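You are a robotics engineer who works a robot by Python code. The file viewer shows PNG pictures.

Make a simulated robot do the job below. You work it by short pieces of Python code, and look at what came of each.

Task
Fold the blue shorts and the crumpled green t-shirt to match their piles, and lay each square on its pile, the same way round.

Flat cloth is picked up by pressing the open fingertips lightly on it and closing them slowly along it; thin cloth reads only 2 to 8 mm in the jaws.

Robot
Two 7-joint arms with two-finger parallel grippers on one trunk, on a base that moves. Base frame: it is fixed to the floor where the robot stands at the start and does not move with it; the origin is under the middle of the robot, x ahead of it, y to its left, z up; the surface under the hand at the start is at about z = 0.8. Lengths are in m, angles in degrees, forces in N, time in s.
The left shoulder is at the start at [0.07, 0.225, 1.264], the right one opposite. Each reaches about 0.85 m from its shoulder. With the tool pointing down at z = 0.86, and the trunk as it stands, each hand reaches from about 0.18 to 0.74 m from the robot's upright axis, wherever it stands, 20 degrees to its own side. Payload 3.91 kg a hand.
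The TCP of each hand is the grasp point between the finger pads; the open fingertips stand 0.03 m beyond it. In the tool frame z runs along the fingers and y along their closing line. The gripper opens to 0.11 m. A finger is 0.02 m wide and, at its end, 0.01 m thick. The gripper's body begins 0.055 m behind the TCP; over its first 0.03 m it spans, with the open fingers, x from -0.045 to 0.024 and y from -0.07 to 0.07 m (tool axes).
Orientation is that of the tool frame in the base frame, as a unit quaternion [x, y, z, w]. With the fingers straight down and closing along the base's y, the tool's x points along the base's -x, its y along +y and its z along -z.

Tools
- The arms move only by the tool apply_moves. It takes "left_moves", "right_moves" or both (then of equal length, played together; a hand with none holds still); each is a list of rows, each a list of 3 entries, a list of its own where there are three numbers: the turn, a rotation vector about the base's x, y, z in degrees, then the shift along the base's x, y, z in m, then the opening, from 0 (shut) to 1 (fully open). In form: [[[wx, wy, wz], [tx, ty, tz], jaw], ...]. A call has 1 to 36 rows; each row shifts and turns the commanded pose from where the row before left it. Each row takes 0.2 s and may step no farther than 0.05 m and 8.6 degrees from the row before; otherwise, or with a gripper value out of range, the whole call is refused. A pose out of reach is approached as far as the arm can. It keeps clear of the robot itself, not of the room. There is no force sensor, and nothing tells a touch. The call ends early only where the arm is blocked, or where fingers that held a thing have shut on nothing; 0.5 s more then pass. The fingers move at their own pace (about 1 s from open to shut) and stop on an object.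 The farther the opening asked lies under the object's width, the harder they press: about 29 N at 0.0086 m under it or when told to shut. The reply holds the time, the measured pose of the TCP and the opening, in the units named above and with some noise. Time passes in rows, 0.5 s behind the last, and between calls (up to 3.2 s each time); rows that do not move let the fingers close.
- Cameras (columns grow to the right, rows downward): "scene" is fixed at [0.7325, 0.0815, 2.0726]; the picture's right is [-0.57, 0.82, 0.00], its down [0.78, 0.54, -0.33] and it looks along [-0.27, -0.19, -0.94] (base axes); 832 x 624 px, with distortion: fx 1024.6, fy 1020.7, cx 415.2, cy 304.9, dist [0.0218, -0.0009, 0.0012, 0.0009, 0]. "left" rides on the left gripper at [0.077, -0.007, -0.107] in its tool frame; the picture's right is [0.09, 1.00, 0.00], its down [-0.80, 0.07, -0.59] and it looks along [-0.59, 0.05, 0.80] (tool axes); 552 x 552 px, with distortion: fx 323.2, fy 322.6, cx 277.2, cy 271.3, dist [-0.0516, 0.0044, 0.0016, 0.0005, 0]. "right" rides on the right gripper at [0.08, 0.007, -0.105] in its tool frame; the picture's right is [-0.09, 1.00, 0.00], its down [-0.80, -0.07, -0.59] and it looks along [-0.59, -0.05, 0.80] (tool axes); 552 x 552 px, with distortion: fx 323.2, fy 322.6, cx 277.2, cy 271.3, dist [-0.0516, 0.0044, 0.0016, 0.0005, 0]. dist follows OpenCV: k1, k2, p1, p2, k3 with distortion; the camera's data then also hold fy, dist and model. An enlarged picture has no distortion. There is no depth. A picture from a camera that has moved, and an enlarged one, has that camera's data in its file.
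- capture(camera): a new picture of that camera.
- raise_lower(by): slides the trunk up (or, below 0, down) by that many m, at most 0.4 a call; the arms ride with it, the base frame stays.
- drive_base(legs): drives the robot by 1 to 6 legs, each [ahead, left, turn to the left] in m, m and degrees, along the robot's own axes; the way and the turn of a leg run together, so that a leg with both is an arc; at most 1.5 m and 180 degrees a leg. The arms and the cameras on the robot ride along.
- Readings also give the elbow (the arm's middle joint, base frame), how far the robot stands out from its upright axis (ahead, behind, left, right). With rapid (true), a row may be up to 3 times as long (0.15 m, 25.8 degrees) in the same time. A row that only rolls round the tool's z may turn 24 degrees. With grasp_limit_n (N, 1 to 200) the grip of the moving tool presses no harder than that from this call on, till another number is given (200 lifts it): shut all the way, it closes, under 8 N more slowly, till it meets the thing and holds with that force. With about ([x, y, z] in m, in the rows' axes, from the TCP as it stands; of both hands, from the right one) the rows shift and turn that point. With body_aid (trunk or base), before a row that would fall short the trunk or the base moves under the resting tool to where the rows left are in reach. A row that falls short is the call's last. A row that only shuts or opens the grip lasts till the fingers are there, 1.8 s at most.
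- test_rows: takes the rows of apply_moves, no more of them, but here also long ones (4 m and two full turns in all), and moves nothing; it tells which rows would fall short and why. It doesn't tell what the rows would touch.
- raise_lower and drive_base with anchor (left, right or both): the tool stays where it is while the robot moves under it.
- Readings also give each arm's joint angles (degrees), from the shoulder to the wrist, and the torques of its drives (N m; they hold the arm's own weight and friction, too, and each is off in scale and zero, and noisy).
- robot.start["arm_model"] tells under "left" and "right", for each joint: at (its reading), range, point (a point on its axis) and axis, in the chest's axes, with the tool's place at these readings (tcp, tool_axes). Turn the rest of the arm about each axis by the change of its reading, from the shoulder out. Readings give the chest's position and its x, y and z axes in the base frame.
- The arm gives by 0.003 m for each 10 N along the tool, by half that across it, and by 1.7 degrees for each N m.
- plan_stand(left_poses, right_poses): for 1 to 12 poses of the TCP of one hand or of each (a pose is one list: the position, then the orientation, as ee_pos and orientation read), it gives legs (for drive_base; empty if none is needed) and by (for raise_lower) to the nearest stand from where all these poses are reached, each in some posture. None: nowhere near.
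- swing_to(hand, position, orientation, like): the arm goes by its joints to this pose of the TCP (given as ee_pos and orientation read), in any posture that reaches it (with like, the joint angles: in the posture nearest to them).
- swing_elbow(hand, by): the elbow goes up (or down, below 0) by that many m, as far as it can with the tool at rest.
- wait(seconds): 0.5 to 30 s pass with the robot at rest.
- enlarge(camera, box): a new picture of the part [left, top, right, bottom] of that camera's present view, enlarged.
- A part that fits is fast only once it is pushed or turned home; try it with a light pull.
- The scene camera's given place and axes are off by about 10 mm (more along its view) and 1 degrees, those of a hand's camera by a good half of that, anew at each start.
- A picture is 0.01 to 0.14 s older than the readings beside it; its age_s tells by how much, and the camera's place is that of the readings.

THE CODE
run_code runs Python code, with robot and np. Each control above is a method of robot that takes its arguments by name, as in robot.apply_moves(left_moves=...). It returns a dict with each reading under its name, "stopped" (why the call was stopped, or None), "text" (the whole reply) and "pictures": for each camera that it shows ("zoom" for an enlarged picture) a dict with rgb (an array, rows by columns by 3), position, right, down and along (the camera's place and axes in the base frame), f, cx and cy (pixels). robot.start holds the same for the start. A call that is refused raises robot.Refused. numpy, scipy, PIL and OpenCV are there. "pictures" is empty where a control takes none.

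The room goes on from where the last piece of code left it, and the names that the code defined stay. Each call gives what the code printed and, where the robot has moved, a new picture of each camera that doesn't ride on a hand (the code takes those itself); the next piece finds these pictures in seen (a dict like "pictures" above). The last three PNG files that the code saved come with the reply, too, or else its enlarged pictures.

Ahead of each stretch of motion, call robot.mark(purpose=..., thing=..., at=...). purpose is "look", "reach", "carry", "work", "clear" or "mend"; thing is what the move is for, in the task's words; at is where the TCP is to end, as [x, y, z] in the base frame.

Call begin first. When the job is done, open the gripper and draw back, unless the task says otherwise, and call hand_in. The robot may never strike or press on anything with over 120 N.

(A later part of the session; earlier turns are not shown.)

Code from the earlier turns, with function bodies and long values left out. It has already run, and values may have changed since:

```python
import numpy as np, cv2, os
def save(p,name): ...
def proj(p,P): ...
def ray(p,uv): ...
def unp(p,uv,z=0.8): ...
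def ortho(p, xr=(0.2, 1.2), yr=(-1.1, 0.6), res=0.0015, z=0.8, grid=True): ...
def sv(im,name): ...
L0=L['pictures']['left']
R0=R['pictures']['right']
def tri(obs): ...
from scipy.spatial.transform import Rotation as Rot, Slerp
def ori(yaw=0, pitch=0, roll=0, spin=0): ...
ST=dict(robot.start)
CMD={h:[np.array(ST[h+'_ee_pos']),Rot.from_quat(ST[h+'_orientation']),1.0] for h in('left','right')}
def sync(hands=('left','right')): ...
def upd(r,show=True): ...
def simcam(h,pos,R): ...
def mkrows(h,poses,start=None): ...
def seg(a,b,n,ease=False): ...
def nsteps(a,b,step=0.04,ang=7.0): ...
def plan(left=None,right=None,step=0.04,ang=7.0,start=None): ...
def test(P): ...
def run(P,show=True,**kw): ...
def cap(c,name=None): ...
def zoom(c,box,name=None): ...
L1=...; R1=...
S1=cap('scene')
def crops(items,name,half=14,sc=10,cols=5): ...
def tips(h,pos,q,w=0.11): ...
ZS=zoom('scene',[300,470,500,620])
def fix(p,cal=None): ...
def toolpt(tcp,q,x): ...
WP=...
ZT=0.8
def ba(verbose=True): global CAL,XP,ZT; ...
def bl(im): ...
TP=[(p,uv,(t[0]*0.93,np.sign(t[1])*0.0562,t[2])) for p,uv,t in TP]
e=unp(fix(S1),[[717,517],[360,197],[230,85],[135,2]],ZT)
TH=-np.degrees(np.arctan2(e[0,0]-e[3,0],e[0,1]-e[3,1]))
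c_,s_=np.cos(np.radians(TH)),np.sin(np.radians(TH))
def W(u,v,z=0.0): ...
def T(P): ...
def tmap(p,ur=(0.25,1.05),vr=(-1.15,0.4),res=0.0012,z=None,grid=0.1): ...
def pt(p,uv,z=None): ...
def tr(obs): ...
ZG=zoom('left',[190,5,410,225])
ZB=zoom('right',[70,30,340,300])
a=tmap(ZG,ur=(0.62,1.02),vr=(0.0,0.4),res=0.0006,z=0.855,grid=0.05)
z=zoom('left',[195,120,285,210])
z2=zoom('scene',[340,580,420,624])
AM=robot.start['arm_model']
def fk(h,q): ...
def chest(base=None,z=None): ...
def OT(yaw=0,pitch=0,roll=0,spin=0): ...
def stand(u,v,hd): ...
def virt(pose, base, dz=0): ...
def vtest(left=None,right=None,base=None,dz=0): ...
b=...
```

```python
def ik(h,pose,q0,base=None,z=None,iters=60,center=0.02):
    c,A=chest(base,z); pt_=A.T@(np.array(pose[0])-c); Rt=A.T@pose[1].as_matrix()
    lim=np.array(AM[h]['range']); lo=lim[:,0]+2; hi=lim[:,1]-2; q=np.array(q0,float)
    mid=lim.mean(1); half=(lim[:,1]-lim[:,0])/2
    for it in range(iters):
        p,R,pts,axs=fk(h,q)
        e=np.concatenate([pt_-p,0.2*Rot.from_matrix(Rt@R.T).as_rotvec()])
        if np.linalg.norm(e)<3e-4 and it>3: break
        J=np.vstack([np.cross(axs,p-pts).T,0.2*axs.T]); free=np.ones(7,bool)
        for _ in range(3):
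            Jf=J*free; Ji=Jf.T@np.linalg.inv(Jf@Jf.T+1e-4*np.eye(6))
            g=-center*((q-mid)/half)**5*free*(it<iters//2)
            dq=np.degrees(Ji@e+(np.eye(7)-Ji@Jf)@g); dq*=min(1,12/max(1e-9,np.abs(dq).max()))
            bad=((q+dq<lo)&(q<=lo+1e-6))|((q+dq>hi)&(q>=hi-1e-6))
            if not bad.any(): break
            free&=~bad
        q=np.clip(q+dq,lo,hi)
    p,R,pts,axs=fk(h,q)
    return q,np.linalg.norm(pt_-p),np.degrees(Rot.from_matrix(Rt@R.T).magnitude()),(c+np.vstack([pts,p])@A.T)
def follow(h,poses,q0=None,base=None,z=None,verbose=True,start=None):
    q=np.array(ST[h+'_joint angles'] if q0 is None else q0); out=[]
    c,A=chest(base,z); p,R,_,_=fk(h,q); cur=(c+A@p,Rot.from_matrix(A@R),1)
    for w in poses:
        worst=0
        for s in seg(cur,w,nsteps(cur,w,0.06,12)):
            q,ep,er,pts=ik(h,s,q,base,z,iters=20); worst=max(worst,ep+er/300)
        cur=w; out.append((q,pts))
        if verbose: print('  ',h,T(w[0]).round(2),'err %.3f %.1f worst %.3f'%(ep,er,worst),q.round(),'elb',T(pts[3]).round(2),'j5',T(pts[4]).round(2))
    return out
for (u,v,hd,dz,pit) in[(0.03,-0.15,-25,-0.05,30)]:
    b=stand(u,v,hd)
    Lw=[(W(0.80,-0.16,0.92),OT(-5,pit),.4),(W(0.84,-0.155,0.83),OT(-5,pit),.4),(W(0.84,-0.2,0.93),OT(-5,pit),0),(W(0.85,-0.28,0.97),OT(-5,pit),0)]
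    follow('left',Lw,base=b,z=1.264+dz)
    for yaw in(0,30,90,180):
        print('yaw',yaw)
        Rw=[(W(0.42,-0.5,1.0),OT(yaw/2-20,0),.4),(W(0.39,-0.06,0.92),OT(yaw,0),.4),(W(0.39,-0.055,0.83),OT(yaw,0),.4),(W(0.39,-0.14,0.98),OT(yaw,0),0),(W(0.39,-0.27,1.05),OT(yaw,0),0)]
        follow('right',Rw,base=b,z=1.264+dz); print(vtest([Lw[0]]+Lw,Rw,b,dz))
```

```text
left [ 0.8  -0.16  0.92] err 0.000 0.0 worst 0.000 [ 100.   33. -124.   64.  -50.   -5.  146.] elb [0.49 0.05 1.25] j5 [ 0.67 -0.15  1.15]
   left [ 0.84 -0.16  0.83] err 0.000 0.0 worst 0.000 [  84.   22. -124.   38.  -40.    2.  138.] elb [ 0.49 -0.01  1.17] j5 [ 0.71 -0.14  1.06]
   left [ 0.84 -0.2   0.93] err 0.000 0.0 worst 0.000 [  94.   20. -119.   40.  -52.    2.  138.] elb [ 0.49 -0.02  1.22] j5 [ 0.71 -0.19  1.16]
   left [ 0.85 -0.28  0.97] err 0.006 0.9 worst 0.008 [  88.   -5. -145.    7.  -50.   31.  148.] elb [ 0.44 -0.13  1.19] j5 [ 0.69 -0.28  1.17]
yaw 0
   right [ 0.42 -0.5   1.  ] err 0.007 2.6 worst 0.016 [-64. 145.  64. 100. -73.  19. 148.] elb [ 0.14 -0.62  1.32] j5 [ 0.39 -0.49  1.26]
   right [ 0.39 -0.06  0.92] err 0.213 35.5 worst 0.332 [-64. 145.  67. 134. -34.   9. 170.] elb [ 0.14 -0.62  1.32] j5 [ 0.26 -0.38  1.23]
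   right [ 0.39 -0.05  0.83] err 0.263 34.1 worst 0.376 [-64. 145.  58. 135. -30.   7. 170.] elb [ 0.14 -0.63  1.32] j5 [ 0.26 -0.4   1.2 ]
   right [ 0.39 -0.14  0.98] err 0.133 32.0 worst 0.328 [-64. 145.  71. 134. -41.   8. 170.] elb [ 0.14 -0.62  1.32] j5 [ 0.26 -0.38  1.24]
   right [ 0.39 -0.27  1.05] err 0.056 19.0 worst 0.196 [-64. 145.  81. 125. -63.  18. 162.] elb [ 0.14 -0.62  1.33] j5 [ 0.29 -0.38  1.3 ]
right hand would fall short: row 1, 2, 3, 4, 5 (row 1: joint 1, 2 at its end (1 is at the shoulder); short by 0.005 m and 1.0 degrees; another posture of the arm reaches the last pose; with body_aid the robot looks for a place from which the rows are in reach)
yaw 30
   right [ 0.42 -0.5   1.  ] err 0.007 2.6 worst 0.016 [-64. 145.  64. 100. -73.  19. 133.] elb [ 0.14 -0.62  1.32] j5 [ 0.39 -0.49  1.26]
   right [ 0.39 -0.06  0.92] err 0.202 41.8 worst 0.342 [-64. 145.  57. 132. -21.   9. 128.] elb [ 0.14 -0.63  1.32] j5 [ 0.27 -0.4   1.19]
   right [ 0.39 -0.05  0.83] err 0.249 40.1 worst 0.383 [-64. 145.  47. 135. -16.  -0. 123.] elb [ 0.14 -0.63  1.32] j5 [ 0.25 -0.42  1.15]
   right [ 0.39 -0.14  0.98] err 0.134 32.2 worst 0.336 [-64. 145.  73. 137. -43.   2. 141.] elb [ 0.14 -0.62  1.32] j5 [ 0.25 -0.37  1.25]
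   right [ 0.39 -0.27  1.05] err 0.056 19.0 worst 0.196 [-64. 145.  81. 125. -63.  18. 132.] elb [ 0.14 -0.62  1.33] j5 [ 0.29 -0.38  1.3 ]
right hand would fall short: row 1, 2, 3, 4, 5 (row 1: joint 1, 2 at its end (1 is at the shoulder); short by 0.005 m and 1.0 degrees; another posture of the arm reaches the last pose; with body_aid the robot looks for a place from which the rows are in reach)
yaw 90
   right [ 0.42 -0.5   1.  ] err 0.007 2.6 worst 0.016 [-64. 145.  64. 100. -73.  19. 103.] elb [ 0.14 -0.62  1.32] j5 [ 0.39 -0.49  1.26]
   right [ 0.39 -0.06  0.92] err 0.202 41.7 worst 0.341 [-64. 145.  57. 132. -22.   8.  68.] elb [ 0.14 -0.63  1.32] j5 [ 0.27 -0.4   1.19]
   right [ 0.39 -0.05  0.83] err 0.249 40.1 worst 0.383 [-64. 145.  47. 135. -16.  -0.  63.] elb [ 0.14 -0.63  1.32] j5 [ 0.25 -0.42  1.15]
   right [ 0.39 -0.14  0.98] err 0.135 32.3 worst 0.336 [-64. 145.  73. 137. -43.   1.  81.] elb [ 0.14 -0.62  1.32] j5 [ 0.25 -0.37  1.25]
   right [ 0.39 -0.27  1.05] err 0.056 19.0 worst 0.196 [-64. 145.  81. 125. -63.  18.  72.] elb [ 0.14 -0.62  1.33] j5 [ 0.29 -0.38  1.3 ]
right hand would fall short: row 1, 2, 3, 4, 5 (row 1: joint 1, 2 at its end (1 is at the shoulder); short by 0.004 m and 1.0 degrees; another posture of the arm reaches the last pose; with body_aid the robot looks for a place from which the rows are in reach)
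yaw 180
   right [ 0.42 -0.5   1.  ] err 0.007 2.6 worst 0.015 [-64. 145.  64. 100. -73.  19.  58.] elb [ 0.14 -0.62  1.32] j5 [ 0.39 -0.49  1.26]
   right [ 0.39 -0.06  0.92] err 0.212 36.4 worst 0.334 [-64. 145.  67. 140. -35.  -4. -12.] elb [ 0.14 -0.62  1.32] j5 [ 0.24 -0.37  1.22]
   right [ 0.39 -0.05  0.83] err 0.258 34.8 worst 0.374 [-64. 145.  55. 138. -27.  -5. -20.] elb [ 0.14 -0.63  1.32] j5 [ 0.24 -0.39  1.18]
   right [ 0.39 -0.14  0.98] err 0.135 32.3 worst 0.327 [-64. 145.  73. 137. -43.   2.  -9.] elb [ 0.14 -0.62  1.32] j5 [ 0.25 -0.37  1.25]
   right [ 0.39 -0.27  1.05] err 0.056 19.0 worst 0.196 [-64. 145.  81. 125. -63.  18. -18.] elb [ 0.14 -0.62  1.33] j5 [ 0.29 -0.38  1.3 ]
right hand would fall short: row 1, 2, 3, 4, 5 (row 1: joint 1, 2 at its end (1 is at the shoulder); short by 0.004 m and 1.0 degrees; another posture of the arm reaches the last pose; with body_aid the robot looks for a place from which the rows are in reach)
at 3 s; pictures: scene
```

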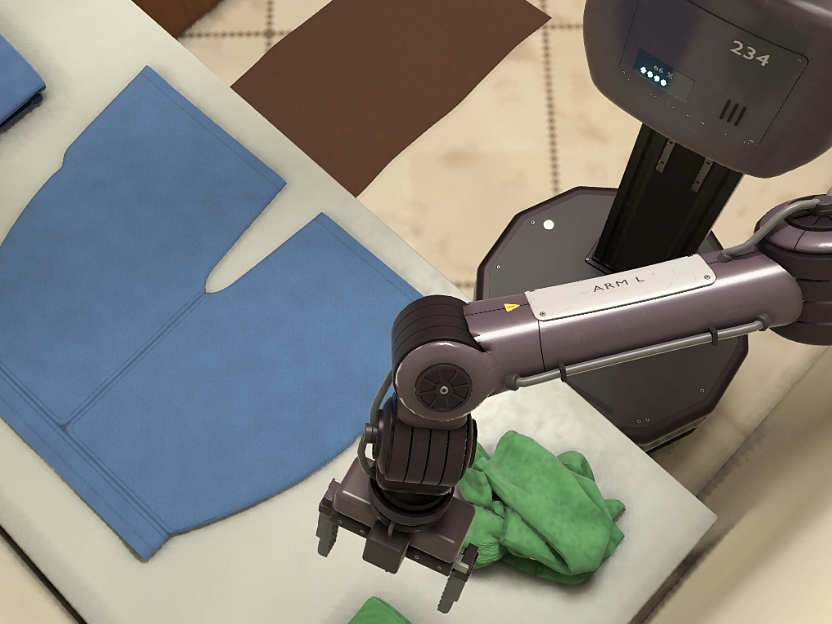

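```python
def segdist(a0,a1,b0,b1):
    s=np.linspace(0,1,12)[:,None]; A=a0+(a1-a0)*s; B=b0+(b1-b0)*s
    return np.linalg.norm(A[:,None]-B[None],axis=2).min()
def armgap(pl,pr):
    ch=[(1,3),(3,4),(4,5),(5,7)]
    return min(segdist(pl[a],pl[b],pr[c],pr[d]) for a,b in ch for c,d in ch)
QM=[110,10,-115,70,-70,25,150]
for (u,v,hd,dz,pit,yaw) in[(0.03,-0.15,-25,-0.05,30,10),(0.03,-0.15,-15,-0.05,35,10),(0.03,-0.2,-20,-0.05,30,10),(0.03,-0.10,-25,-0.05,35,10)]:
    b=stand(u,v,hd); print('stand',u,v,hd,dz)
    Lw=[(W(0.80,-0.16,0.92),OT(-5,pit),.4),(W(0.84,-0.155,0.83),OT(-5,pit),.4),(W(0.84,-0.19,0.92),OT(-5,pit),0),(W(0.84,-0.22,0.95),OT(-5,pit),0)]
    Rw=[(W(0.39,-0.10,0.92),OT(yaw,0),.4),(W(0.39,-0.055,0.83),OT(yaw,0),.4),(W(0.39,-0.12,0.95),OT(yaw,0),0),(W(0.39,-0.2,1.0),OT(yaw,0),0)]
    a=follow('left',Lw,base=b,z=1.264+dz); c=follow('right',Rw,q0=QM,base=b,z=1.264+dz)
    print('  gaps',[round(armgap(x[1],y[1]),3) for x,y in zip(a,c)])
```

```text
stand 0.03 -0.15 -25 -0.05
   left [ 0.8  -0.16  0.92] err 0.000 0.0 worst 0.000 [ 100.   33. -124.   64.  -50.   -5.  146.] elb [0.49 0.05 1.25] j5 [ 0.67 -0.15  1.15]
   left [ 0.84 -0.16  0.83] err 0.000 0.0 worst 0.000 [  84.   22. -124.   38.  -40.    2.  138.] elb [ 0.49 -0.01  1.17] j5 [ 0.71 -0.14  1.06]
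   left [ 0.84 -0.19  0.92] err 0.000 0.0 worst 0.000 [  93.   22. -119.   42.  -51.    1.  138.] elb [ 0.49 -0.01  1.22] j5 [ 0.71 -0.18  1.15]
   left [ 0.84 -0.22  0.95] err 0.000 0.0 worst 0.000 [  94.   16. -118.   36.  -55.    3.  137.] elb [ 0.48 -0.04  1.23] j5 [ 0.71 -0.21  1.18]
   right [ 0.39 -0.1   0.92] err 0.005 2.0 worst 0.012 [ 90. -21. -96.  81. -82.   1. 157.] elb [ 0.3  -0.38  1.21] j5 [ 0.38 -0.11  1.18]
   right [ 0.39 -0.05  0.83] err 0.018 7.5 worst 0.042 [ 63. -21. -90.  71. -82. -27. 143.] elb [ 0.27 -0.37  1.09] j5 [ 0.4  -0.12  1.08]
   right [ 0.39 -0.12  0.95] err 0.000 0.0 worst 0.029 [ 98. -20. -97.  83. -81.   9. 159.] elb [ 0.3  -0.39  1.25] j5 [ 0.38 -0.12  1.21]
   right [ 0.39 -0.2   1.  ] err 0.000 0.0 worst 0.000 [106.  -5. -95.  97. -82.  15. 157.] elb [ 0.28 -0.46  1.3 ] j5 [ 0.37 -0.2   1.26]
  gaps [np.float64(0.161), np.float64(0.156), np.float64(0.119), np.float64(0.177)]
stand 0.03 -0.15 -15 -0.05
   left [ 0.8  -0.16  0.92] err 0.000 0.0 worst 0.000 [  97.   16. -125.   55.  -45.   -5.  145.] elb [0.46 0.04 1.24] j5 [ 0.65 -0.14  1.14]
   left [ 0.84 -0.16  0.83] err 0.000 0.0 worst 0.000 [  75.   -2. -133.    9.  -35.   13.  139.] elb [ 0.43 -0.05  1.13] j5 [ 0.68 -0.15  1.04]
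   left [ 0.84 -0.19  0.92] err 0.000 0.0 worst 0.000 [  87.    1. -118.   21.  -48.    3.  131.] elb [ 0.44 -0.04  1.19] j5 [ 0.69 -0.18  1.14]
   left [ 0.84 -0.22  0.95] err 0.000 0.0 worst 0.000 [  88.   -9. -138.   11.  -46.   20.  143.] elb [ 0.42 -0.08  1.19] j5 [ 0.67 -0.22  1.15]
   right [ 0.39 -0.1   0.92] err 0.000 0.0 worst 0.000 [ 102.  -14. -106.   90.  -71.   11.  169.] elb [ 0.33 -0.37  1.27] j5 [ 0.38 -0.1   1.18]
   right [ 0.39 -0.05  0.83] err 0.001 0.3 worst 0.001 [ 73. -21. -98.  69. -82. -13. 155.] elb [ 0.32 -0.33  1.13] j5 [ 0.41 -0.06  1.09]
   right [ 0.39 -0.12  0.95] err 0.000 0.0 worst 0.000 [ 98.  -8. -97.  93. -82.   7. 166.] elb [ 0.34 -0.4   1.25] j5 [ 0.38 -0.12  1.21]
   right [ 0.39 -0.2   1.  ] err 0.000 0.0 worst 0.000 [106.   7. -96. 106. -82.  15. 164.] elb [ 0.31 -0.48  1.3 ] j5 [ 0.37 -0.2   1.26]
  gaps [np.float64(0.149), np.float64(0.039), np.float64(0.091), np.float64(0.118)]
stand 0.03 -0.2 -20 -0.05
   left [ 0.8  -0.16  0.92] err 0.000 0.0 worst 0.000 [ 100.   31. -125.   63.  -48.   -3.  142.] elb [0.47 0.03 1.25] j5 [ 0.67 -0.15  1.15]
   left [ 0.84 -0.16  0.83] err 0.000 0.0 worst 0.000 [  83.   20. -124.   35.  -39.    5.  134.] elb [ 0.47 -0.03  1.17] j5 [ 0.7  -0.15  1.06]
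   left [ 0.84 -0.19  0.92] err 0.000 0.0 worst 0.000 [  93.   20. -120.   41.  -50.    3.  134.] elb [ 0.47 -0.03  1.22] j5 [ 0.71 -0.18  1.15]
   left [ 0.84 -0.22  0.95] err 0.000 0.0 worst 0.000 [  94.   15. -118.   36.  -54.    4.  134.] elb [ 0.47 -0.06  1.23] j5 [ 0.7  -0.21  1.18]
   right [ 0.39 -0.1   0.92] err 0.012 4.7 worst 0.027 [ 87. -21. -94.  79. -82.  -2. 160.] elb [ 0.32 -0.41  1.2 ] j5 [ 0.39 -0.13  1.18]
   right [ 0.39 -0.05  0.83] err 0.026 10.0 worst 0.059 [ 58. -21. -85.  69. -82. -33. 143.] elb [ 0.28 -0.4   1.07] j5 [ 0.4  -0.14  1.08]
   right [ 0.39 -0.12  0.95] err 0.005 1.9 worst 0.045 [ 96. -21. -95.  81. -82.   7. 162.] elb [ 0.32 -0.41  1.24] j5 [ 0.38 -0.13  1.21]
   right [ 0.39 -0.2   1.  ] err 0.000 0.0 worst 0.000 [106.  -8. -95.  95. -82.  16. 163.] elb [ 0.31 -0.47  1.3 ] j5 [ 0.37 -0.2   1.26]
  gaps [np.float64(0.158), np.float64(0.153), np.float64(0.107), np.float64(0.154)]
stand 0.03 -0.1 -25 -0.05
   left [ 0.8  -0.16  0.92] err 0.000 0.0 worst 0.000 [  98.   26. -124.   62.  -48.  -10.  150.] elb [0.49 0.06 1.24] j5 [ 0.66 -0.14  1.14]
   left [ 0.84 -0.16  0.83] err 0.000 0.0 worst 0.000 [  82.   16. -124.   34.  -39.   -3.  141.] elb [0.48 0.01 1.16] j5 [ 0.69 -0.14  1.05]
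   left [ 0.84 -0.19  0.92] err 0.000 0.0 worst 0.000 [  91.   15. -119.   38.  -49.   -4.  140.] elb [0.48 0.01 1.21] j5 [ 0.69 -0.17  1.14]
   left [ 0.84 -0.22  0.95] err 0.000 0.0 worst 0.000 [  92.    9. -117.   30.  -53.   -1.  138.] elb [ 0.47 -0.03  1.22] j5 [ 0.69 -0.21  1.17]
   right [ 0.39 -0.1   0.92] err 0.000 0.0 worst 0.000 [ 103.  -17. -106.   89.  -70.   13.  161.] elb [ 0.29 -0.36  1.27] j5 [ 0.37 -0.1   1.18]
   right [ 0.39 -0.05  0.83] err 0.003 1.4 worst 0.008 [ 72. -21. -98.  71. -82. -15. 147.] elb [ 0.29 -0.33  1.13] j5 [ 0.4  -0.07  1.09]
   right [ 0.39 -0.12  0.95] err 0.000 0.0 worst 0.000 [ 98. -11. -97.  91. -82.   8. 157.] elb [ 0.29 -0.39  1.25] j5 [ 0.38 -0.12  1.21]
   right [ 0.39 -0.2   1.  ] err 0.000 0.0 worst 0.000 [106.   4. -96. 102. -82.  15. 153.] elb [ 0.26 -0.46  1.3 ] j5 [ 0.37 -0.19  1.26]
  gaps [np.float64(0.173), np.float64(0.127), np.float64(0.144), np.float64(0.186)]
at 3 s; pictures: none, as the robot has not moved
```

```python
for (u,v,hd,dz,pit,yaw) in[(0.02,0.0,-38,-0.03,30,0),(0.02,-0.04,-35,-0.03,30,0),(0.02,-0.04,-42,0,30,0),(0.02,-0.06,-32,0,32,0)]:
    b=stand(u,v,hd); print('stand',u,v,hd,dz)
    Lw=[(W(0.80,-0.16,0.92),OT(-5,pit),.4),(W(0.84,-0.155,0.83),OT(-5,pit),.4),(W(0.83,-0.19,0.92),OT(-8,pit),0),(W(0.83,-0.23,0.95),OT(-12,pit),0)]
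    Rw=[(W(0.39,-0.10,0.92),OT(yaw,0),.4),(W(0.39,-0.055,0.83),OT(yaw,0),.4),(W(0.385,-0.12,0.95),OT(yaw-5,0),0),(W(0.38,-0.2,1.0),OT(yaw-10,0),0)]
    a=follow('left',Lw,base=b,z=1.264+dz); c=follow('right',Rw,q0=QM,base=b,z=1.264+dz)
    print('  gaps',[float(round(armgap(x[1],y[1]),3)) for x,y in zip(a,c)])
for (u,v,hd,dz,pit,yaw) in[(0.03,-0.5,-18,-0.03,35,0),(0.03,-0.52,-22,-0.03,32,0)]:
    b=stand(u,v,hd); print('stand',u,v,hd,dz)
    Lw=[(W(0.86,-0.38,0.95),OT(5,pit),.4),(W(0.86,-0.5,0.835),OT(0,pit),.4)]
    Rw=[(W(0.41,-0.5,1.0),OT(10,0),.4),(W(0.41,-0.65,0.835),OT(yaw,0),.4)]
    a=follow('left',Lw,base=b,z=1.264+dz); c=follow('right',Rw,q0=QM,base=b,z=1.264+dz)
```

```text
stand 0.02 0.0 -38 -0.03
   left [ 0.8  -0.16  0.92] err 0.000 0.0 worst 0.000 [  95.   28. -123.   52.  -53.   -4.  152.] elb [0.51 0.07 1.25] j5 [ 0.67 -0.15  1.15]
   left [ 0.84 -0.16  0.83] err 0.000 0.1 worst 0.000 [  74.   10. -141.   10.  -38.   20.  155.] elb [ 0.46 -0.01  1.14] j5 [ 0.69 -0.15  1.04]
   left [ 0.83 -0.19  0.92] err 0.000 0.0 worst 0.000 [  88.   17. -120.   27.  -52.    3.  140.] elb [0.49 0.01 1.21] j5 [ 0.7  -0.17  1.15]
   left [ 0.83 -0.23  0.95] err 0.000 0.1 worst 0.000 [  87.    5. -138.   11.  -49.   23.  145.] elb [ 0.46 -0.04  1.2 ] j5 [ 0.68 -0.22  1.16]
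   right [ 0.39 -0.1   0.92] err 0.000 0.0 worst 0.000 [ 101.  -16. -110.   85.  -68.   13.  154.] elb [ 0.22 -0.31  1.28] j5 [ 0.38 -0.09  1.18]
   right [ 0.39 -0.05  0.83] err 0.000 0.1 worst 0.001 [ 69. -21. -97.  65. -82. -18. 138.] elb [ 0.21 -0.28  1.13] j5 [ 0.41 -0.07  1.09]
   right [ 0.39 -0.12  0.95] err 0.000 0.0 worst 0.000 [ 94. -10. -98.  86. -82.   5. 153.] elb [ 0.21 -0.34  1.25] j5 [ 0.38 -0.12  1.21]
   right [ 0.38 -0.2   1.  ] err 0.000 0.0 worst 0.000 [103.   3. -98.  93. -82.  13. 152.] elb [ 0.17 -0.4   1.3 ] j5 [ 0.37 -0.19  1.26]
  gaps [0.194, 0.093, 0.16, 0.172]
stand 0.02 -0.04 -35 -0.03
   left [ 0.8  -0.16  0.92] err 0.000 0.0 worst 0.000 [  96.   30. -123.   56.  -52.   -5.  151.] elb [0.5  0.06 1.25] j5 [ 0.67 -0.15  1.15]
   left [ 0.84 -0.16  0.83] err 0.000 0.0 worst 0.000 [  77.   15. -124.   19.  -42.    7.  141.] elb [ 0.48 -0.01  1.16] j5 [ 0.7  -0.15  1.06]
   left [ 0.83 -0.19  0.92] err 0.000 0.0 worst 0.000 [  89.   21. -118.   35.  -52.    0.  139.] elb [0.49 0.01 1.22] j5 [ 0.7  -0.17  1.15]
   left [ 0.83 -0.23  0.95] err 0.000 0.0 worst 0.000 [  89.   12. -119.   22.  -54.    7.  133.] elb [ 0.48 -0.03  1.22] j5 [ 0.69 -0.21  1.18]
   right [ 0.39 -0.1   0.92] err 0.000 0.0 worst 0.000 [ 100.  -19. -109.   84.  -69.   12.  158.] elb [ 0.24 -0.33  1.28] j5 [ 0.38 -0.09  1.18]
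   right [ 0.39 -0.05  0.83] err 0.005 2.1 worst 0.012 [ 66. -21. -95.  67. -82. -22. 142.] elb [ 0.22 -0.3   1.12] j5 [ 0.4  -0.08  1.09]
   right [ 0.39 -0.12  0.95] err 0.000 0.0 worst 0.000 [ 94. -13. -98.  86. -82.   5. 159.] elb [ 0.23 -0.36  1.25] j5 [ 0.38 -0.12  1.21]
   right [ 0.38 -0.2   1.  ] err 0.000 0.0 worst 0.000 [103.   1. -97.  95. -82.  12. 159.] elb [ 0.2  -0.42  1.3 ] j5 [ 0.37 -0.19  1.26]
  gaps [0.183, 0.125, 0.159, 0.194]
stand 0.02 -0.04 -42 0
   left [ 0.8  -0.16  0.92] err 0.000 0.0 worst 0.000 [  94.   43. -123.   63.  -49.  -10.  151.] elb [0.52 0.07 1.27] j5 [ 0.68 -0.14  1.15]
   left [ 0.84 -0.16  0.83] err 0.000 0.0 worst 0.000 [  77.   30. -121.   33.  -39.   -1.  144.] elb [0.51 0.01 1.19] j5 [ 0.71 -0.14  1.06]
   left [ 0.83 -0.19  0.92] err 0.000 0.0 worst 0.000 [  88.   35. -117.   47.  -49.   -5.  141.] elb [0.52 0.03 1.25] j5 [ 0.7  -0.17  1.15]
   left [ 0.83 -0.23  0.95] err 0.000 0.0 worst 0.000 [  90.   30. -116.   41.  -51.   -2.  137.] elb [ 0.51 -0.    1.26] j5 [ 0.7  -0.2   1.18]
   right [ 0.39 -0.1   0.92] err 0.006 2.7 worst 0.016 [ 79. -21. -96.  74. -82.  -9. 143.] elb [ 0.2  -0.34  1.21] j5 [ 0.39 -0.12  1.18]
   right [ 0.39 -0.05  0.83] err 0.016 6.4 worst 0.037 [ 46. -21. -81.  62. -82. -47. 121.] elb [ 0.15 -0.29  1.08] j5 [ 0.39 -0.13  1.07]
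   right [ 0.39 -0.12  0.95] err 0.000 0.2 worst 0.027 [ 88. -21. -98.  77. -82.   0. 151.] elb [ 0.21 -0.34  1.25] j5 [ 0.38 -0.12  1.22]
   right [ 0.38 -0.2   1.  ] err 0.000 0.0 worst 0.000 [ 98.  -8. -98.  86. -82.   8. 153.] elb [ 0.18 -0.4   1.3 ] j5 [ 0.37 -0.19  1.26]
  gaps [0.212, 0.217, 0.173, 0.223]
stand 0.02 -0.06 -32 0
   left [ 0.8  -0.16  0.92] err 0.000 0.0 worst 0.000 [  92.   28. -124.   55.  -47.   -8.  150.] elb [0.5  0.06 1.26] j5 [ 0.67 -0.14  1.15]
   left [ 0.84 -0.16  0.83] err 0.000 0.1 worst 0.000 [  71.    7. -144.    9.  -32.   19.  156.] elb [ 0.45 -0.03  1.15] j5 [ 0.68 -0.15  1.04]
   left [ 0.83 -0.19  0.92] err 0.000 0.0 worst 0.000 [  85.   19. -117.   33.  -47.   -3.  137.] elb [0.48 0.01 1.23] j5 [ 0.69 -0.17  1.15]
   left [ 0.83 -0.23  0.95] err 0.000 0.0 worst 0.000 [  86.   11. -117.   23.  -49.    3.  132.] elb [ 0.47 -0.03  1.23] j5 [ 0.69 -0.2   1.17]
   right [ 0.39 -0.1   0.92] err 0.000 0.0 worst 0.000 [  96.  -20. -111.   82.  -68.    9.  160.] elb [ 0.26 -0.33  1.29] j5 [ 0.38 -0.1   1.18]
   right [ 0.39 -0.05  0.83] err 0.004 1.9 worst 0.011 [ 57. -21. -91.  61. -82. -32. 137.] elb [ 0.22 -0.3   1.12] j5 [ 0.41 -0.09  1.08]
   right [ 0.39 -0.12  0.95] err 0.000 0.0 worst 0.000 [ 89. -13. -98.  85. -82.  -0. 160.] elb [ 0.25 -0.37  1.26] j5 [ 0.39 -0.12  1.21]
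   right [ 0.38 -0.2   1.  ] err 0.000 0.0 worst 0.000 [ 98.   1. -98.  96. -82.   7. 163.] elb [ 0.22 -0.43  1.3 ] j5 [ 0.37 -0.2   1.26]
  gaps [0.183, 0.096, 0.153, 0.191]
stand 0.03 -0.5 -18 -0.03
   left [ 0.86 -0.38  0.95] err 0.000 0.0 worst 0.000 [  96.   28. -125.   46.  -45.   -1.  140.] elb [ 0.46 -0.27  1.25] j5 [ 0.71 -0.39  1.17]
   left [ 0.86 -0.5   0.84] err 0.009 1.1 worst 0.013 [  72.   -2. -145.    4.  -32.   19.  153.] elb [ 0.43 -0.41  1.13] j5 [ 0.68 -0.51  1.04]
   right [ 0.41 -0.5   1.  ] err 0.000 0.0 worst 0.000 [ 110.   -8. -103.   93.  -73.   19.  164.] elb [ 0.31 -0.76  1.33] j5 [ 0.39 -0.5   1.26]
   right [ 0.41 -0.65  0.84] err 0.000 0.0 worst 0.000 [  93.   12. -120.   98.  -60.   -0.  157.] elb [ 0.3  -0.87  1.24] j5 [ 0.41 -0.65  1.1 ]
stand 0.03 -0.52 -22 -0.03
   left [ 0.86 -0.38  0.95] err 0.000 0.0 worst 0.000 [  98.   37. -125.   50.  -47.    0.  137.] elb [ 0.47 -0.27  1.26] j5 [ 0.72 -0.39  1.17]
   left [ 0.86 -0.5   0.84] err 0.000 0.1 worst 0.000 [  75.    7. -131.    9.  -38.   14.  141.] elb [ 0.45 -0.42  1.14] j5 [ 0.71 -0.51  1.05]
   right [ 0.41 -0.5   1.  ] err 0.000 0.0 worst 0.000 [ 110.  -16. -102.   86.  -73.   21.  161.] elb [ 0.3  -0.76  1.33] j5 [ 0.38 -0.5   1.26]
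   right [ 0.41 -0.65  0.84] err 0.000 0.0 worst 0.000 [  93.    3. -120.   93.  -60.    2.  157.] elb [ 0.29 -0.87  1.24] j5 [ 0.41 -0.65  1.1 ]
at 3 s; pictures: none, as the robot has not moved
```

```python
def margin(h,q):
    lim=np.array(AM[h]['range']); return float(np.minimum(q-lim[:,0],lim[:,1]-q).min().round(0))
QM2=[100,0,-105,80,-65,5,-40]
for (u,v,hd,dz,pit,yaw,rp) in[(0.025,-0.10,-30,-0.04,33,40,20),(0.025,-0.15,-28,-0.04,32,45,25),(0.025,-0.18,-25,-0.05,33,50,28),(0.025,-0.12,-28,-0.05,33,35,20)]:
    b=stand(u,v,hd); print('stand',u,v,hd,dz,pit,yaw,rp)
    Lw=[(W(0.80,-0.16,0.92),OT(-5,pit),.4),(W(0.84,-0.155,0.83),OT(-5,pit),.4),(W(0.83,-0.19,0.92),OT(-8,pit),0),(W(0.83,-0.23,0.95),OT(-12,pit),0)]
    Rw=[(W(0.38,-0.10,0.92),OT(yaw,rp,0,180),.4),(W(0.39,-0.06,0.83),OT(yaw,rp,0,180),.4),(W(0.385,-0.12,0.95),OT(yaw-20,rp-5,0,180),0),(W(0.38,-0.2,1.0),OT(yaw-45,rp-10,0,180),0)]
    a=follow('left',Lw,base=b,z=1.264+dz); c=follow('right',Rw,q0=QM2,base=b,z=1.264+dz)
    print('  gaps',[float(round(armgap(x[1],y[1]),3)) for x,y in zip(a,c)])
```

```text
stand 0.025 -0.1 -30 -0.04 33 40 20
   left [ 0.8  -0.16  0.92] err 0.000 0.0 worst 0.000 [  98.   34. -124.   65.  -49.  -10.  149.] elb [0.5  0.06 1.25] j5 [ 0.67 -0.14  1.15]
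   left [ 0.84 -0.16  0.83] err 0.000 0.0 worst 0.000 [  82.   24. -123.   39.  -39.   -3.  141.] elb [0.49 0.01 1.18] j5 [ 0.7  -0.14  1.05]
   left [ 0.83 -0.19  0.92] err 0.000 0.0 worst 0.000 [  93.   27. -118.   49.  -49.   -6.  140.] elb [0.5  0.03 1.23] j5 [ 0.69 -0.17  1.15]
   left [ 0.83 -0.23  0.95] err 0.000 0.0 worst 0.000 [  94.   21. -117.   43.  -51.   -2.  136.] elb [ 0.49 -0.    1.24] j5 [ 0.69 -0.2   1.17]
   right [ 0.38 -0.1   0.92] err 0.000 0.0 worst 0.000 [  98.   -8. -106.  104.  -56.  -10.  -49.] elb [ 0.26 -0.42  1.26] j5 [ 0.32 -0.16  1.17]
   right [ 0.39 -0.06  0.83] err 0.000 0.0 worst 0.000 [  87.  -18. -116.   89.  -49.  -15.  -55.] elb [ 0.27 -0.37  1.2 ] j5 [ 0.34 -0.12  1.08]
   right [ 0.39 -0.12  0.95] err 0.000 0.0 worst 0.000 [ 97.  -9. -98. 101. -72.  -8. -30.] elb [ 0.26 -0.42  1.26] j5 [ 0.33 -0.15  1.21]
   right [ 0.38 -0.2   1.  ] err 0.000 0.0 worst 0.000 [103.   1. -94. 106. -81.   2.  -9.] elb [ 0.23 -0.46  1.29] j5 [ 0.33 -0.2   1.26]
  gaps [0.231, 0.196, 0.19, 0.221]
stand 0.025 -0.15 -28 -0.04 32 45 25
   left [ 0.8  -0.16  0.92] err 0.000 0.0 worst 0.000 [ 100.   38. -125.   68.  -48.   -9.  145.] elb [0.49 0.05 1.25] j5 [ 0.67 -0.14  1.15]
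   left [ 0.84 -0.16  0.83] err 0.000 0.0 worst 0.000 [  83.   28. -123.   43.  -38.   -2.  139.] elb [0.49 0.   1.18] j5 [ 0.7  -0.14  1.06]
   left [ 0.83 -0.19  0.92] err 0.000 0.0 worst 0.000 [  94.   31. -119.   53.  -48.   -5.  137.] elb [0.49 0.02 1.23] j5 [ 0.7  -0.17  1.15]
   left [ 0.83 -0.23  0.95] err 0.000 0.0 worst 0.000 [  95.   27. -117.   49.  -50.   -2.  134.] elb [ 0.49 -0.01  1.24] j5 [ 0.69 -0.2   1.18]
   right [ 0.38 -0.1   0.92] err 0.000 0.0 worst 0.000 [  97.  -11. -106.  103.  -52.  -13.  -51.] elb [ 0.27 -0.45  1.25] j5 [ 0.32 -0.18  1.16]
   right [ 0.39 -0.06  0.83] err 0.000 0.0 worst 0.000 [  84.  -21. -115.   87.  -45.  -18.  -59.] elb [ 0.28 -0.4   1.19] j5 [ 0.33 -0.14  1.07]
   right [ 0.39 -0.12  0.95] err 0.000 0.0 worst 0.000 [ 94. -13. -97. 100. -72. -15. -31.] elb [ 0.28 -0.44  1.24] j5 [ 0.32 -0.16  1.2 ]
   right [ 0.38 -0.2   1.  ] err 0.000 0.0 worst 0.000 [102.  -5. -92. 106. -81.  -4.  -6.] elb [ 0.26 -0.48  1.29] j5 [ 0.32 -0.2   1.26]
  gaps [0.223, 0.202, 0.178, 0.205]
stand 0.025 -0.18 -25 -0.05 33 50 28
   left [ 0.8  -0.16  0.92] err 0.000 0.0 worst 0.000 [ 101.   38. -125.   69.  -47.   -9.  143.] elb [0.48 0.05 1.25] j5 [ 0.67 -0.14  1.15]
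   left [ 0.84 -0.16  0.83] err 0.000 0.0 worst 0.000 [  85.   29. -123.   45.  -37.   -3.  137.] elb [ 0.48 -0.    1.18] j5 [ 0.7  -0.14  1.05]
   left [ 0.83 -0.19  0.92] err 0.000 0.0 worst 0.000 [  95.   32. -119.   55.  -47.   -5.  135.] elb [0.48 0.01 1.23] j5 [ 0.69 -0.17  1.14]
   left [ 0.83 -0.23  0.95] err 0.000 0.0 worst 0.000 [  97.   27. -117.   52.  -50.   -2.  133.] elb [ 0.48 -0.01  1.24] j5 [ 0.69 -0.2   1.17]
   right [ 0.38 -0.1   0.92] err 0.000 0.0 worst 0.000 [  97.  -11. -106.  103.  -50.  -14.  -54.] elb [ 0.29 -0.47  1.25] j5 [ 0.32 -0.2   1.16]
   right [ 0.39 -0.06  0.83] err 0.000 0.0 worst 0.000 [  85.  -21. -116.   88.  -42.  -18.  -61.] elb [ 0.29 -0.42  1.18] j5 [ 0.33 -0.16  1.07]
   right [ 0.39 -0.12  0.95] err 0.000 0.0 worst 0.000 [ 95. -13. -96. 101. -70. -16. -32.] elb [ 0.29 -0.45  1.24] j5 [ 0.32 -0.17  1.2 ]
   right [ 0.38 -0.2   1.  ] err 0.000 0.0 worst 0.000 [103.  -6. -91. 108. -81.  -6.  -6.] elb [ 0.28 -0.49  1.28] j5 [ 0.31 -0.21  1.25]
  gaps [0.223, 0.203, 0.175, 0.198]
stand 0.025 -0.12 -28 -0.05 33 35 20
   left [ 0.8  -0.16  0.92] err 0.000 0.0 worst 0.000 [ 100.   34. -124.   66.  -49.   -9.  148.] elb [0.49 0.06 1.25] j5 [ 0.67 -0.14  1.15]
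   left [ 0.84 -0.16  0.83] err 0.000 0.0 worst 0.000 [  84.   24. -123.   41.  -39.   -3.  140.] elb [0.49 0.01 1.17] j5 [ 0.7  -0.14  1.05]
   left [ 0.83 -0.19  0.92] err 0.000 0.0 worst 0.000 [  94.   27. -118.   50.  -49.   -5.  139.] elb [0.49 0.02 1.22] j5 [ 0.69 -0.17  1.14]
   left [ 0.83 -0.23  0.95] err 0.000 0.0 worst 0.000 [  95.   22. -117.   45.  -51.   -2.  135.] elb [ 0.49 -0.01  1.23] j5 [ 0.69 -0.2   1.17]
   right [ 0.38 -0.1   0.92] err 0.000 0.0 worst 0.000 [  99.  -10. -104.  103.  -60.  -11.  -40.] elb [ 0.27 -0.42  1.26] j5 [ 0.32 -0.15  1.17]
   right [ 0.39 -0.06  0.83] err 0.000 0.0 worst 0.000 [  88.  -21. -114.   89.  -52.  -16.  -46.] elb [ 0.28 -0.37  1.2 ] j5 [ 0.34 -0.12  1.08]
   right [ 0.39 -0.12  0.95] err 0.000 0.0 worst 0.000 [ 98. -12. -97. 100. -75.  -7. -21.] elb [ 0.27 -0.42  1.25] j5 [ 0.33 -0.14  1.21]
   right [ 0.38 -0.2   1.  ] err 0.000 0.0 worst 0.000 [106.  -1. -94. 106. -81.   4.  -0.] elb [ 0.25 -0.46  1.3 ] j5 [ 0.33 -0.19  1.26]
  gaps [0.213, 0.182, 0.174, 0.21]
at 3 s; pictures: none, as the robot has not moved
```

```python
def leg_to(b):
    c=ST['robot x, y, heading']; d=Rot.from_euler('z',-c[2],degrees=True).apply([b[0]-c[0],b[1]-c[1],0])[:2]
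    th=np.radians(b[2]-c[2])
    V=np.eye(2) if abs(th)<1e-4 else np.array([[np.sin(th),-(1-np.cos(th))],[1-np.cos(th),np.sin(th)]])/th
    a=np.linalg.solve(V,d); return [float(a[0]),float(a[1]),float(np.degrees(th))]
def drive(b,**kw):
    r=robot.drive_base(legs=[leg_to(b)],**kw); upd(r); sync()
    c=ST['robot x, y, heading']; print('stand',T([c[0],c[1],0]).round(3),round(c[2]-TH,1),'out',r['stands out']); return r
def where():
    for h in('left','right'): print(h,T(ST[h+'_ee_pos']).round(4),'cmd',T(CMD[h][0]).round(4),'w',ST[h+'_width'],'elb',T(ST[h+'_elbow']).round(2),'tq',ST[h+'_joint torques'])
robot.mark(purpose='reach',thing='blue shorts',at=W(0.84,-0.155,0.83).tolist())
b=stand(0.015,-0.10,-30); print(leg_to(b)); r=drive(b); where()
L2=cap('left','l.png'); R2=cap('right','r.png')
```

```text
[0.034080245658340266, -0.09823004255145068, -39.71174372698477]
t 5.8 stopped None base [-0.0016, -0.1032, -39.4] chest [-0.0008, -0.1091, 1.2643]
  left [0.5209, -0.5339, 1.1303] [0.251, 0.945, -0.054, 0.202] w 0.11 q [114.9, -7.0, -120.7, 48.8, -69.8, 18.5, 157.7] elb [0.371, -0.188, 1.38]
  right [-0.1067, -0.9496, 1.1305] [0.708, 0.689, -0.112, 0.109] w 0.11 q [-28.1, 122.1, 1.4, 57.9, -62.3, 28.5, 132.2] elb [-0.181, -0.575, 1.396]
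stand [ 0.016 -0.102  0.   ] -29.7 out [0.71, 0.26, 0.28, 0.77]
left [ 0.6035 -0.4384  1.1303] cmd [ 0.6035 -0.4384  1.1303] w 0.11 elb [ 0.4  -0.12  1.38] tq [19.19, 3.49, 4.53, -5.18, 0.45, -0.43, -0.03]
right [ 0.055  -0.954   1.1305] cmd [ 0.055  -0.954   1.1305] w 0.11 elb [-0.08 -0.6   1.4 ] tq [10.17, 15.61, 5.82, -5.29, 0.3, -0.37, 0.12]
at 6 s; pictures: scene, l.png, r.png
```

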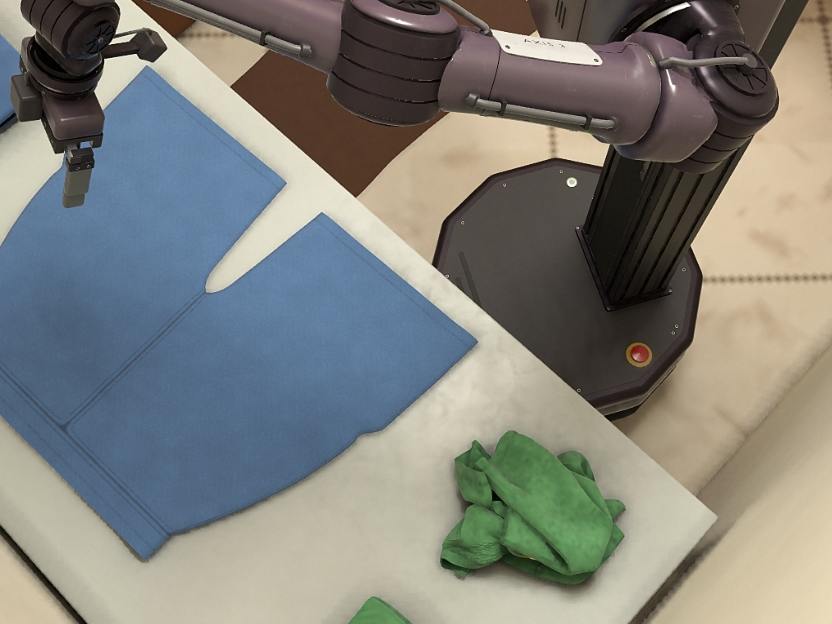

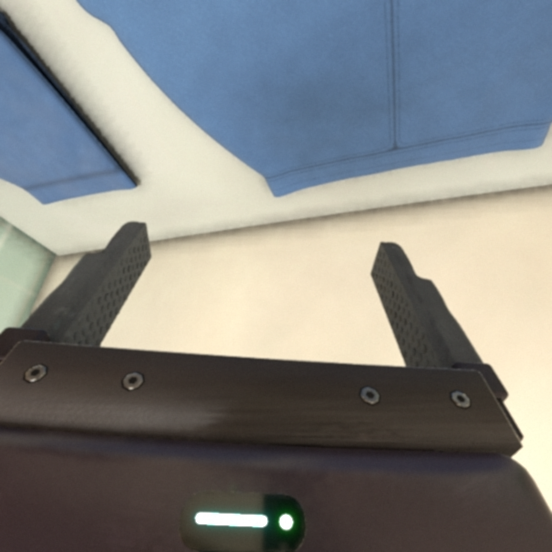

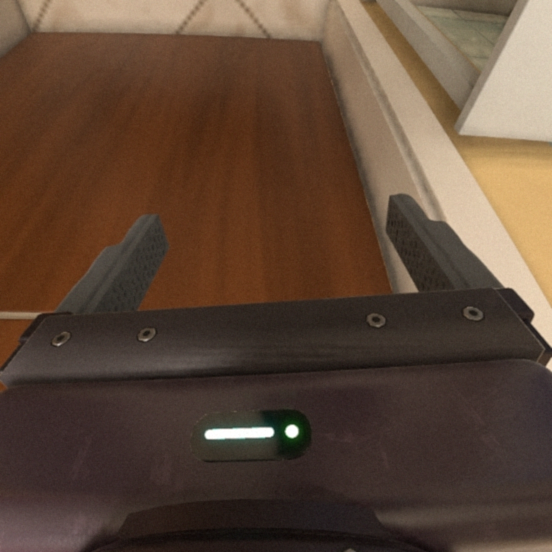

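```python
S2=cap('scene')
z=zoom('right',[360,0,552,192],'z1.png')
print('hem outer left',pt(S2,[[478,342.5]]))
print('waist right',pt(L2,[[275,197]]),'waist left',pt(L2,[[543,148]],0.806),'T',pt(L2,[[396,148]]))
print('pile far-left',tr([(R0,(63,310)),(R1,(328,186)),(L2,(137,184))]),'far right',tr([(ZB,(367,446)),(L2,(44,204))]))
print('door floor',pt(R2,[[30,31],[322,40]],0.0),'frame',pt(R2,[[330,0]],0.0),'table corner',pt(R2,[[456,133]],ZT))
sv(np.vstack([tmap(S2,ur=(0.3,1.0),vr=(-1.0,0.2)),tmap(L2,ur=(0.55,1.0),vr=(-1.0,0.2))]),'z2.png')
Lpre=(W(0.79,-0.165,0.93),OT(-5,33),0.4); Lg=(W(0.838,-0.155,0.83),OT(-5,33),0.4)
Rmid=(W(0.22,-0.62,1.10),OT(-50,15),1)
print(vtest([Lpre,Lg],[Rmid,Rmid]))
follow('right',[Rmid]); _=follow('left',[Lpre,Lg])
```

```text
hem outer left [[ 0.3735 -0.0279  0.8025]]
waist right [[ 0.8853 -0.5267  0.8025]] waist left [[ 0.8644 -0.1282  0.806 ]] T [[ 0.8255 -0.3298  0.8025]]
pile far-left (array([ 0.7874, -0.734 ,  0.8215]), [[3.4, 0.0], [-1.3, -0.0], [-1.9, 1.3]]) far right (array([ 0.782 , -0.9232,  0.8258]), [[-0.2, -0.2], [0.1, 0.1]])
door floor [[-0.6909 -1.2331  0.    ]
 [ 0.2514 -1.2307  0.    ]] frame [[ 0.2577 -1.1204  0.    ]] table corner [[ 0.3295 -1.0812  0.7995]]
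every row is in reach
   right [ 0.22 -0.62  1.1 ] err 0.000 0.0 worst 0.000 [-15. 124.  18. 123. -65.  13. 160.] elb [-0.1  -0.58  1.42] j5 [ 0.17 -0.55  1.35]
   left [ 0.79 -0.16  0.93] err 0.000 0.0 worst 0.000 [  95.   32. -124.   62.  -46.  -10.  149.] elb [0.49 0.05 1.27] j5 [ 0.66 -0.15  1.16]
   left [ 0.84 -0.15  0.83] err 0.000 0.0 worst 0.000 [  74.   15. -124.   19.  -35.    4.  139.] elb [ 0.46 -0.03  1.17] j5 [ 0.69 -0.15  1.05]
at 6 s; pictures: scene, z1.png, z2.png
```

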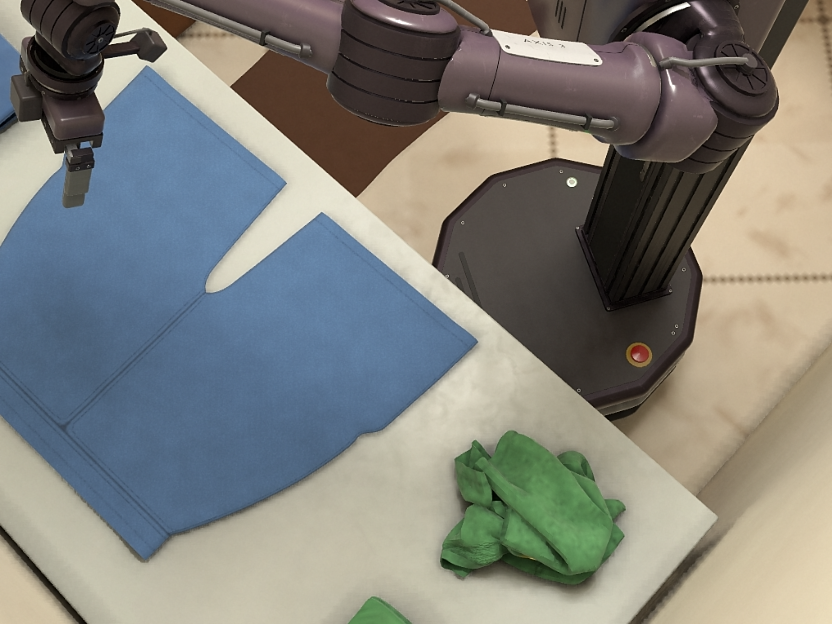

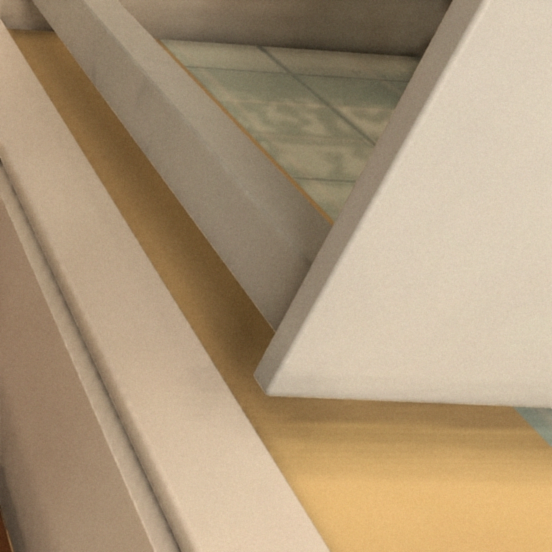

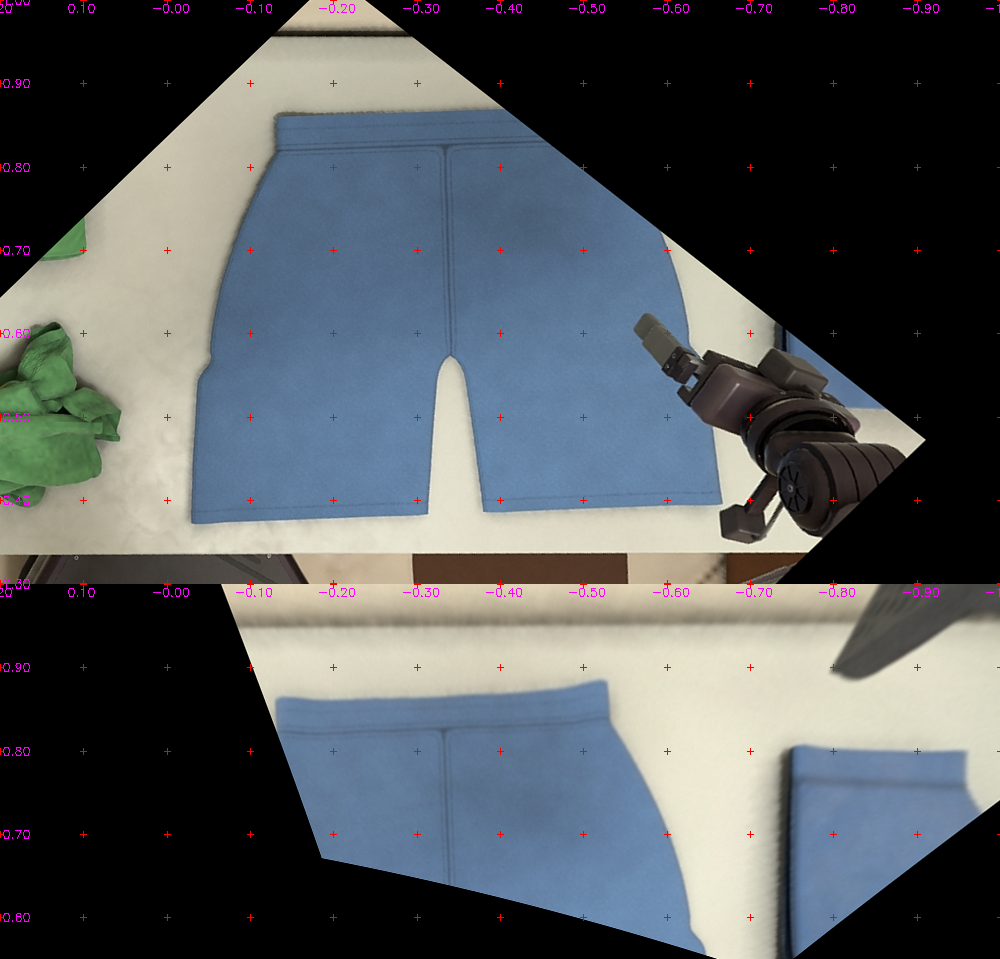

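```python
Rmid=(W(0.22,-0.58,1.06),OT(25,5),0.45); Lpre=(W(0.79,-0.165,0.93),OT(-5,33),0.45)
P=plan(left=[Lpre],right=[Rmid],step=0.045,ang=8); r=test(P)
if 'every row is in reach' in r['text']:
    robot.mark(purpose='reach',thing='blue shorts',at=W(0.838,-0.155,0.83).tolist())
    run(P); where()
    L3=cap('left','l.png'); R3=cap('right','r.png')
```

```text
every row is in reach
t 9.8 stopped None base [-0.0016, -0.1033, -39.4] chest [0.0018, -0.1062, 1.2639]
  left [0.7515, -0.2953, 0.9301] [0.124, 0.95, -0.039, 0.282] w 0.0494 q [92.6, 34.7, -118.3, 63.2, -47.5, -13.8, 145.5] elb [0.493, -0.016, 1.266]
  right [0.1195, -0.6087, 1.0605] [-0.132, 0.99, 0.004, 0.044] w 0.049 q [-19.7, 129.8, 13.3, 122.2, -53.9, 24.8, 88.6] elb [-0.171, -0.55, 1.442]
left [ 0.7905 -0.1643  0.9301] cmd [ 0.79  -0.165  0.93 ] w 0.0494 elb [0.49 0.07 1.27] tq [18.88, -0.03, 7.73, -2.16, 0.56, -0.49, 0.02]
right [ 0.2205 -0.5798  1.0605] cmd [ 0.22 -0.58  1.06] w 0.049 elb [-0.08 -0.57  1.44] tq [9.38, 7.22, 5.95, -3.97, 0.03, -0.03, 0.04]
at 10 s; pictures: scene, l.png, r.png
```

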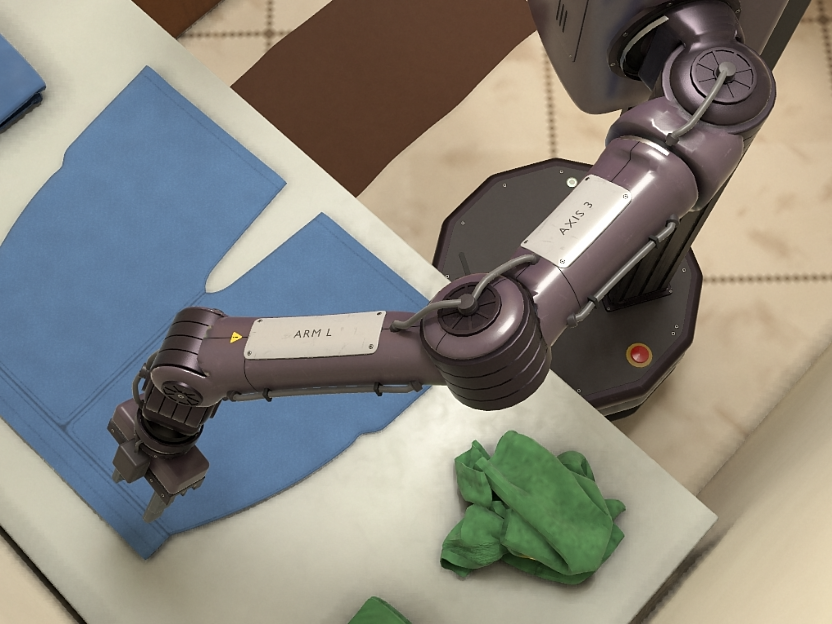

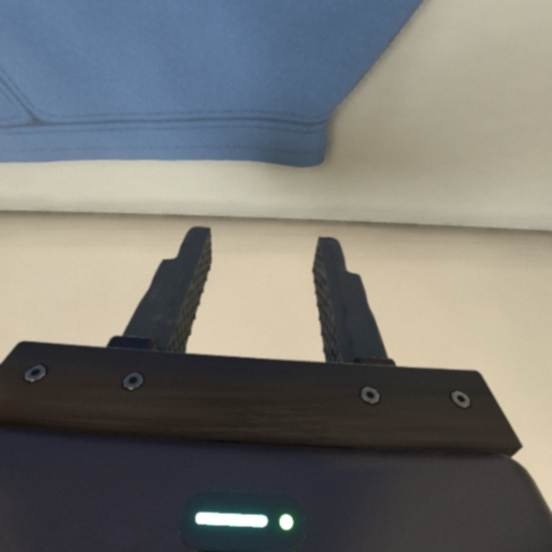

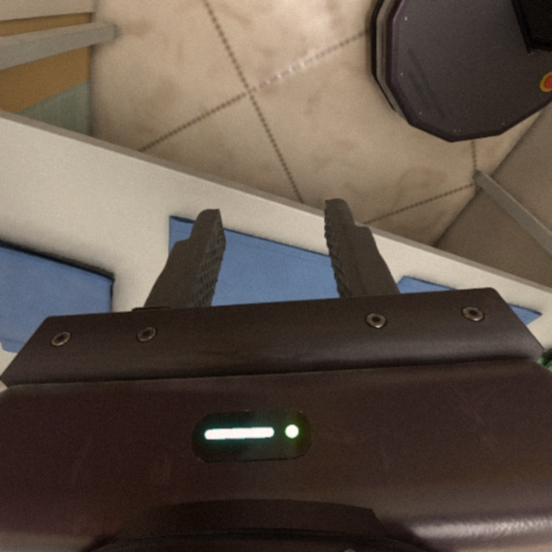

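```python
crops([('S',S1,(63,427)),('L2',L2,(396,148)),('L3',L3,(37,122)),('L3',L3,(324,165)),('L3',L3,(330,118)),('S',S1,(168,535)),('R3',R3,(170,216)),('R3',R3,(404,277)),('R3',R3,(543,313)),('S2',S2,(478,342))],'z1.png')
Rpre=(W(0.365,-0.11,0.96),OT(40,20,0,180),0.45)
q1,ep,er,_=ik('right',Rpre,[98,-8,-106,104,-56,-10,-49]); print(q1.round(),ep,er)
q0=np.array(ST['right_joint angles']); c,A=chest()
for s in np.linspace(0,1,9):
    p,R,pts,_=fk('right',q0+(q1-q0)*s); print(round(s,2),T(c+A@p).round(2),'dir',T(A@R[:,2]).round(2),'elb',T(c+A@pts[3]).round(2),'j5',T(c+A@pts[4]).round(2))
```

```text
[  98.   -5. -106.  107.  -56.  -10.  -49.] 2.093653101634138e-06 0.0011050491545180664
0.0 [ 0.22 -0.58  1.06] dir [ 0.08  0.03 -1.  ] elb [-0.07 -0.57  1.44] j5 [ 0.18 -0.55  1.32]
0.12 [ 0.21 -0.61  1.05] dir [ 0.28  0.1  -0.95] elb [-0.15 -0.58  1.38] j5 [ 0.13 -0.61  1.3 ]
0.25 [ 0.23 -0.59  1.02] dir [ 0.44  0.22 -0.87] elb [-0.17 -0.6   1.29] j5 [ 0.11 -0.63  1.25]
0.38 [ 0.29 -0.53  0.99] dir [ 0.53  0.38 -0.76] elb [-0.14 -0.6   1.21] j5 [ 0.14 -0.62  1.2 ]
0.5 [ 0.35 -0.43  1.  ] dir [ 0.53  0.54 -0.66] elb [-0.07 -0.61  1.16] j5 [ 0.21 -0.56  1.17]
0.62 [ 0.4  -0.31  1.02] dir [ 0.43  0.65 -0.63] elb [ 0.03 -0.6   1.14] j5 [ 0.28 -0.48  1.18]
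0.75 [ 0.4  -0.19  1.02] dir [ 0.29  0.65 -0.7 ] elb [ 0.13 -0.57  1.17] j5 [ 0.33 -0.37  1.21]
0.88 [ 0.38 -0.12  1.  ] dir [ 0.21  0.51 -0.84] elb [ 0.2  -0.51  1.23] j5 [ 0.33 -0.26  1.23]
1.0 [ 0.37 -0.11  0.96] dir [ 0.26  0.22 -0.94] elb [ 0.25 -0.43  1.3 ] j5 [ 0.31 -0.17  1.21]
at 10 s; pictures: z1.png
```

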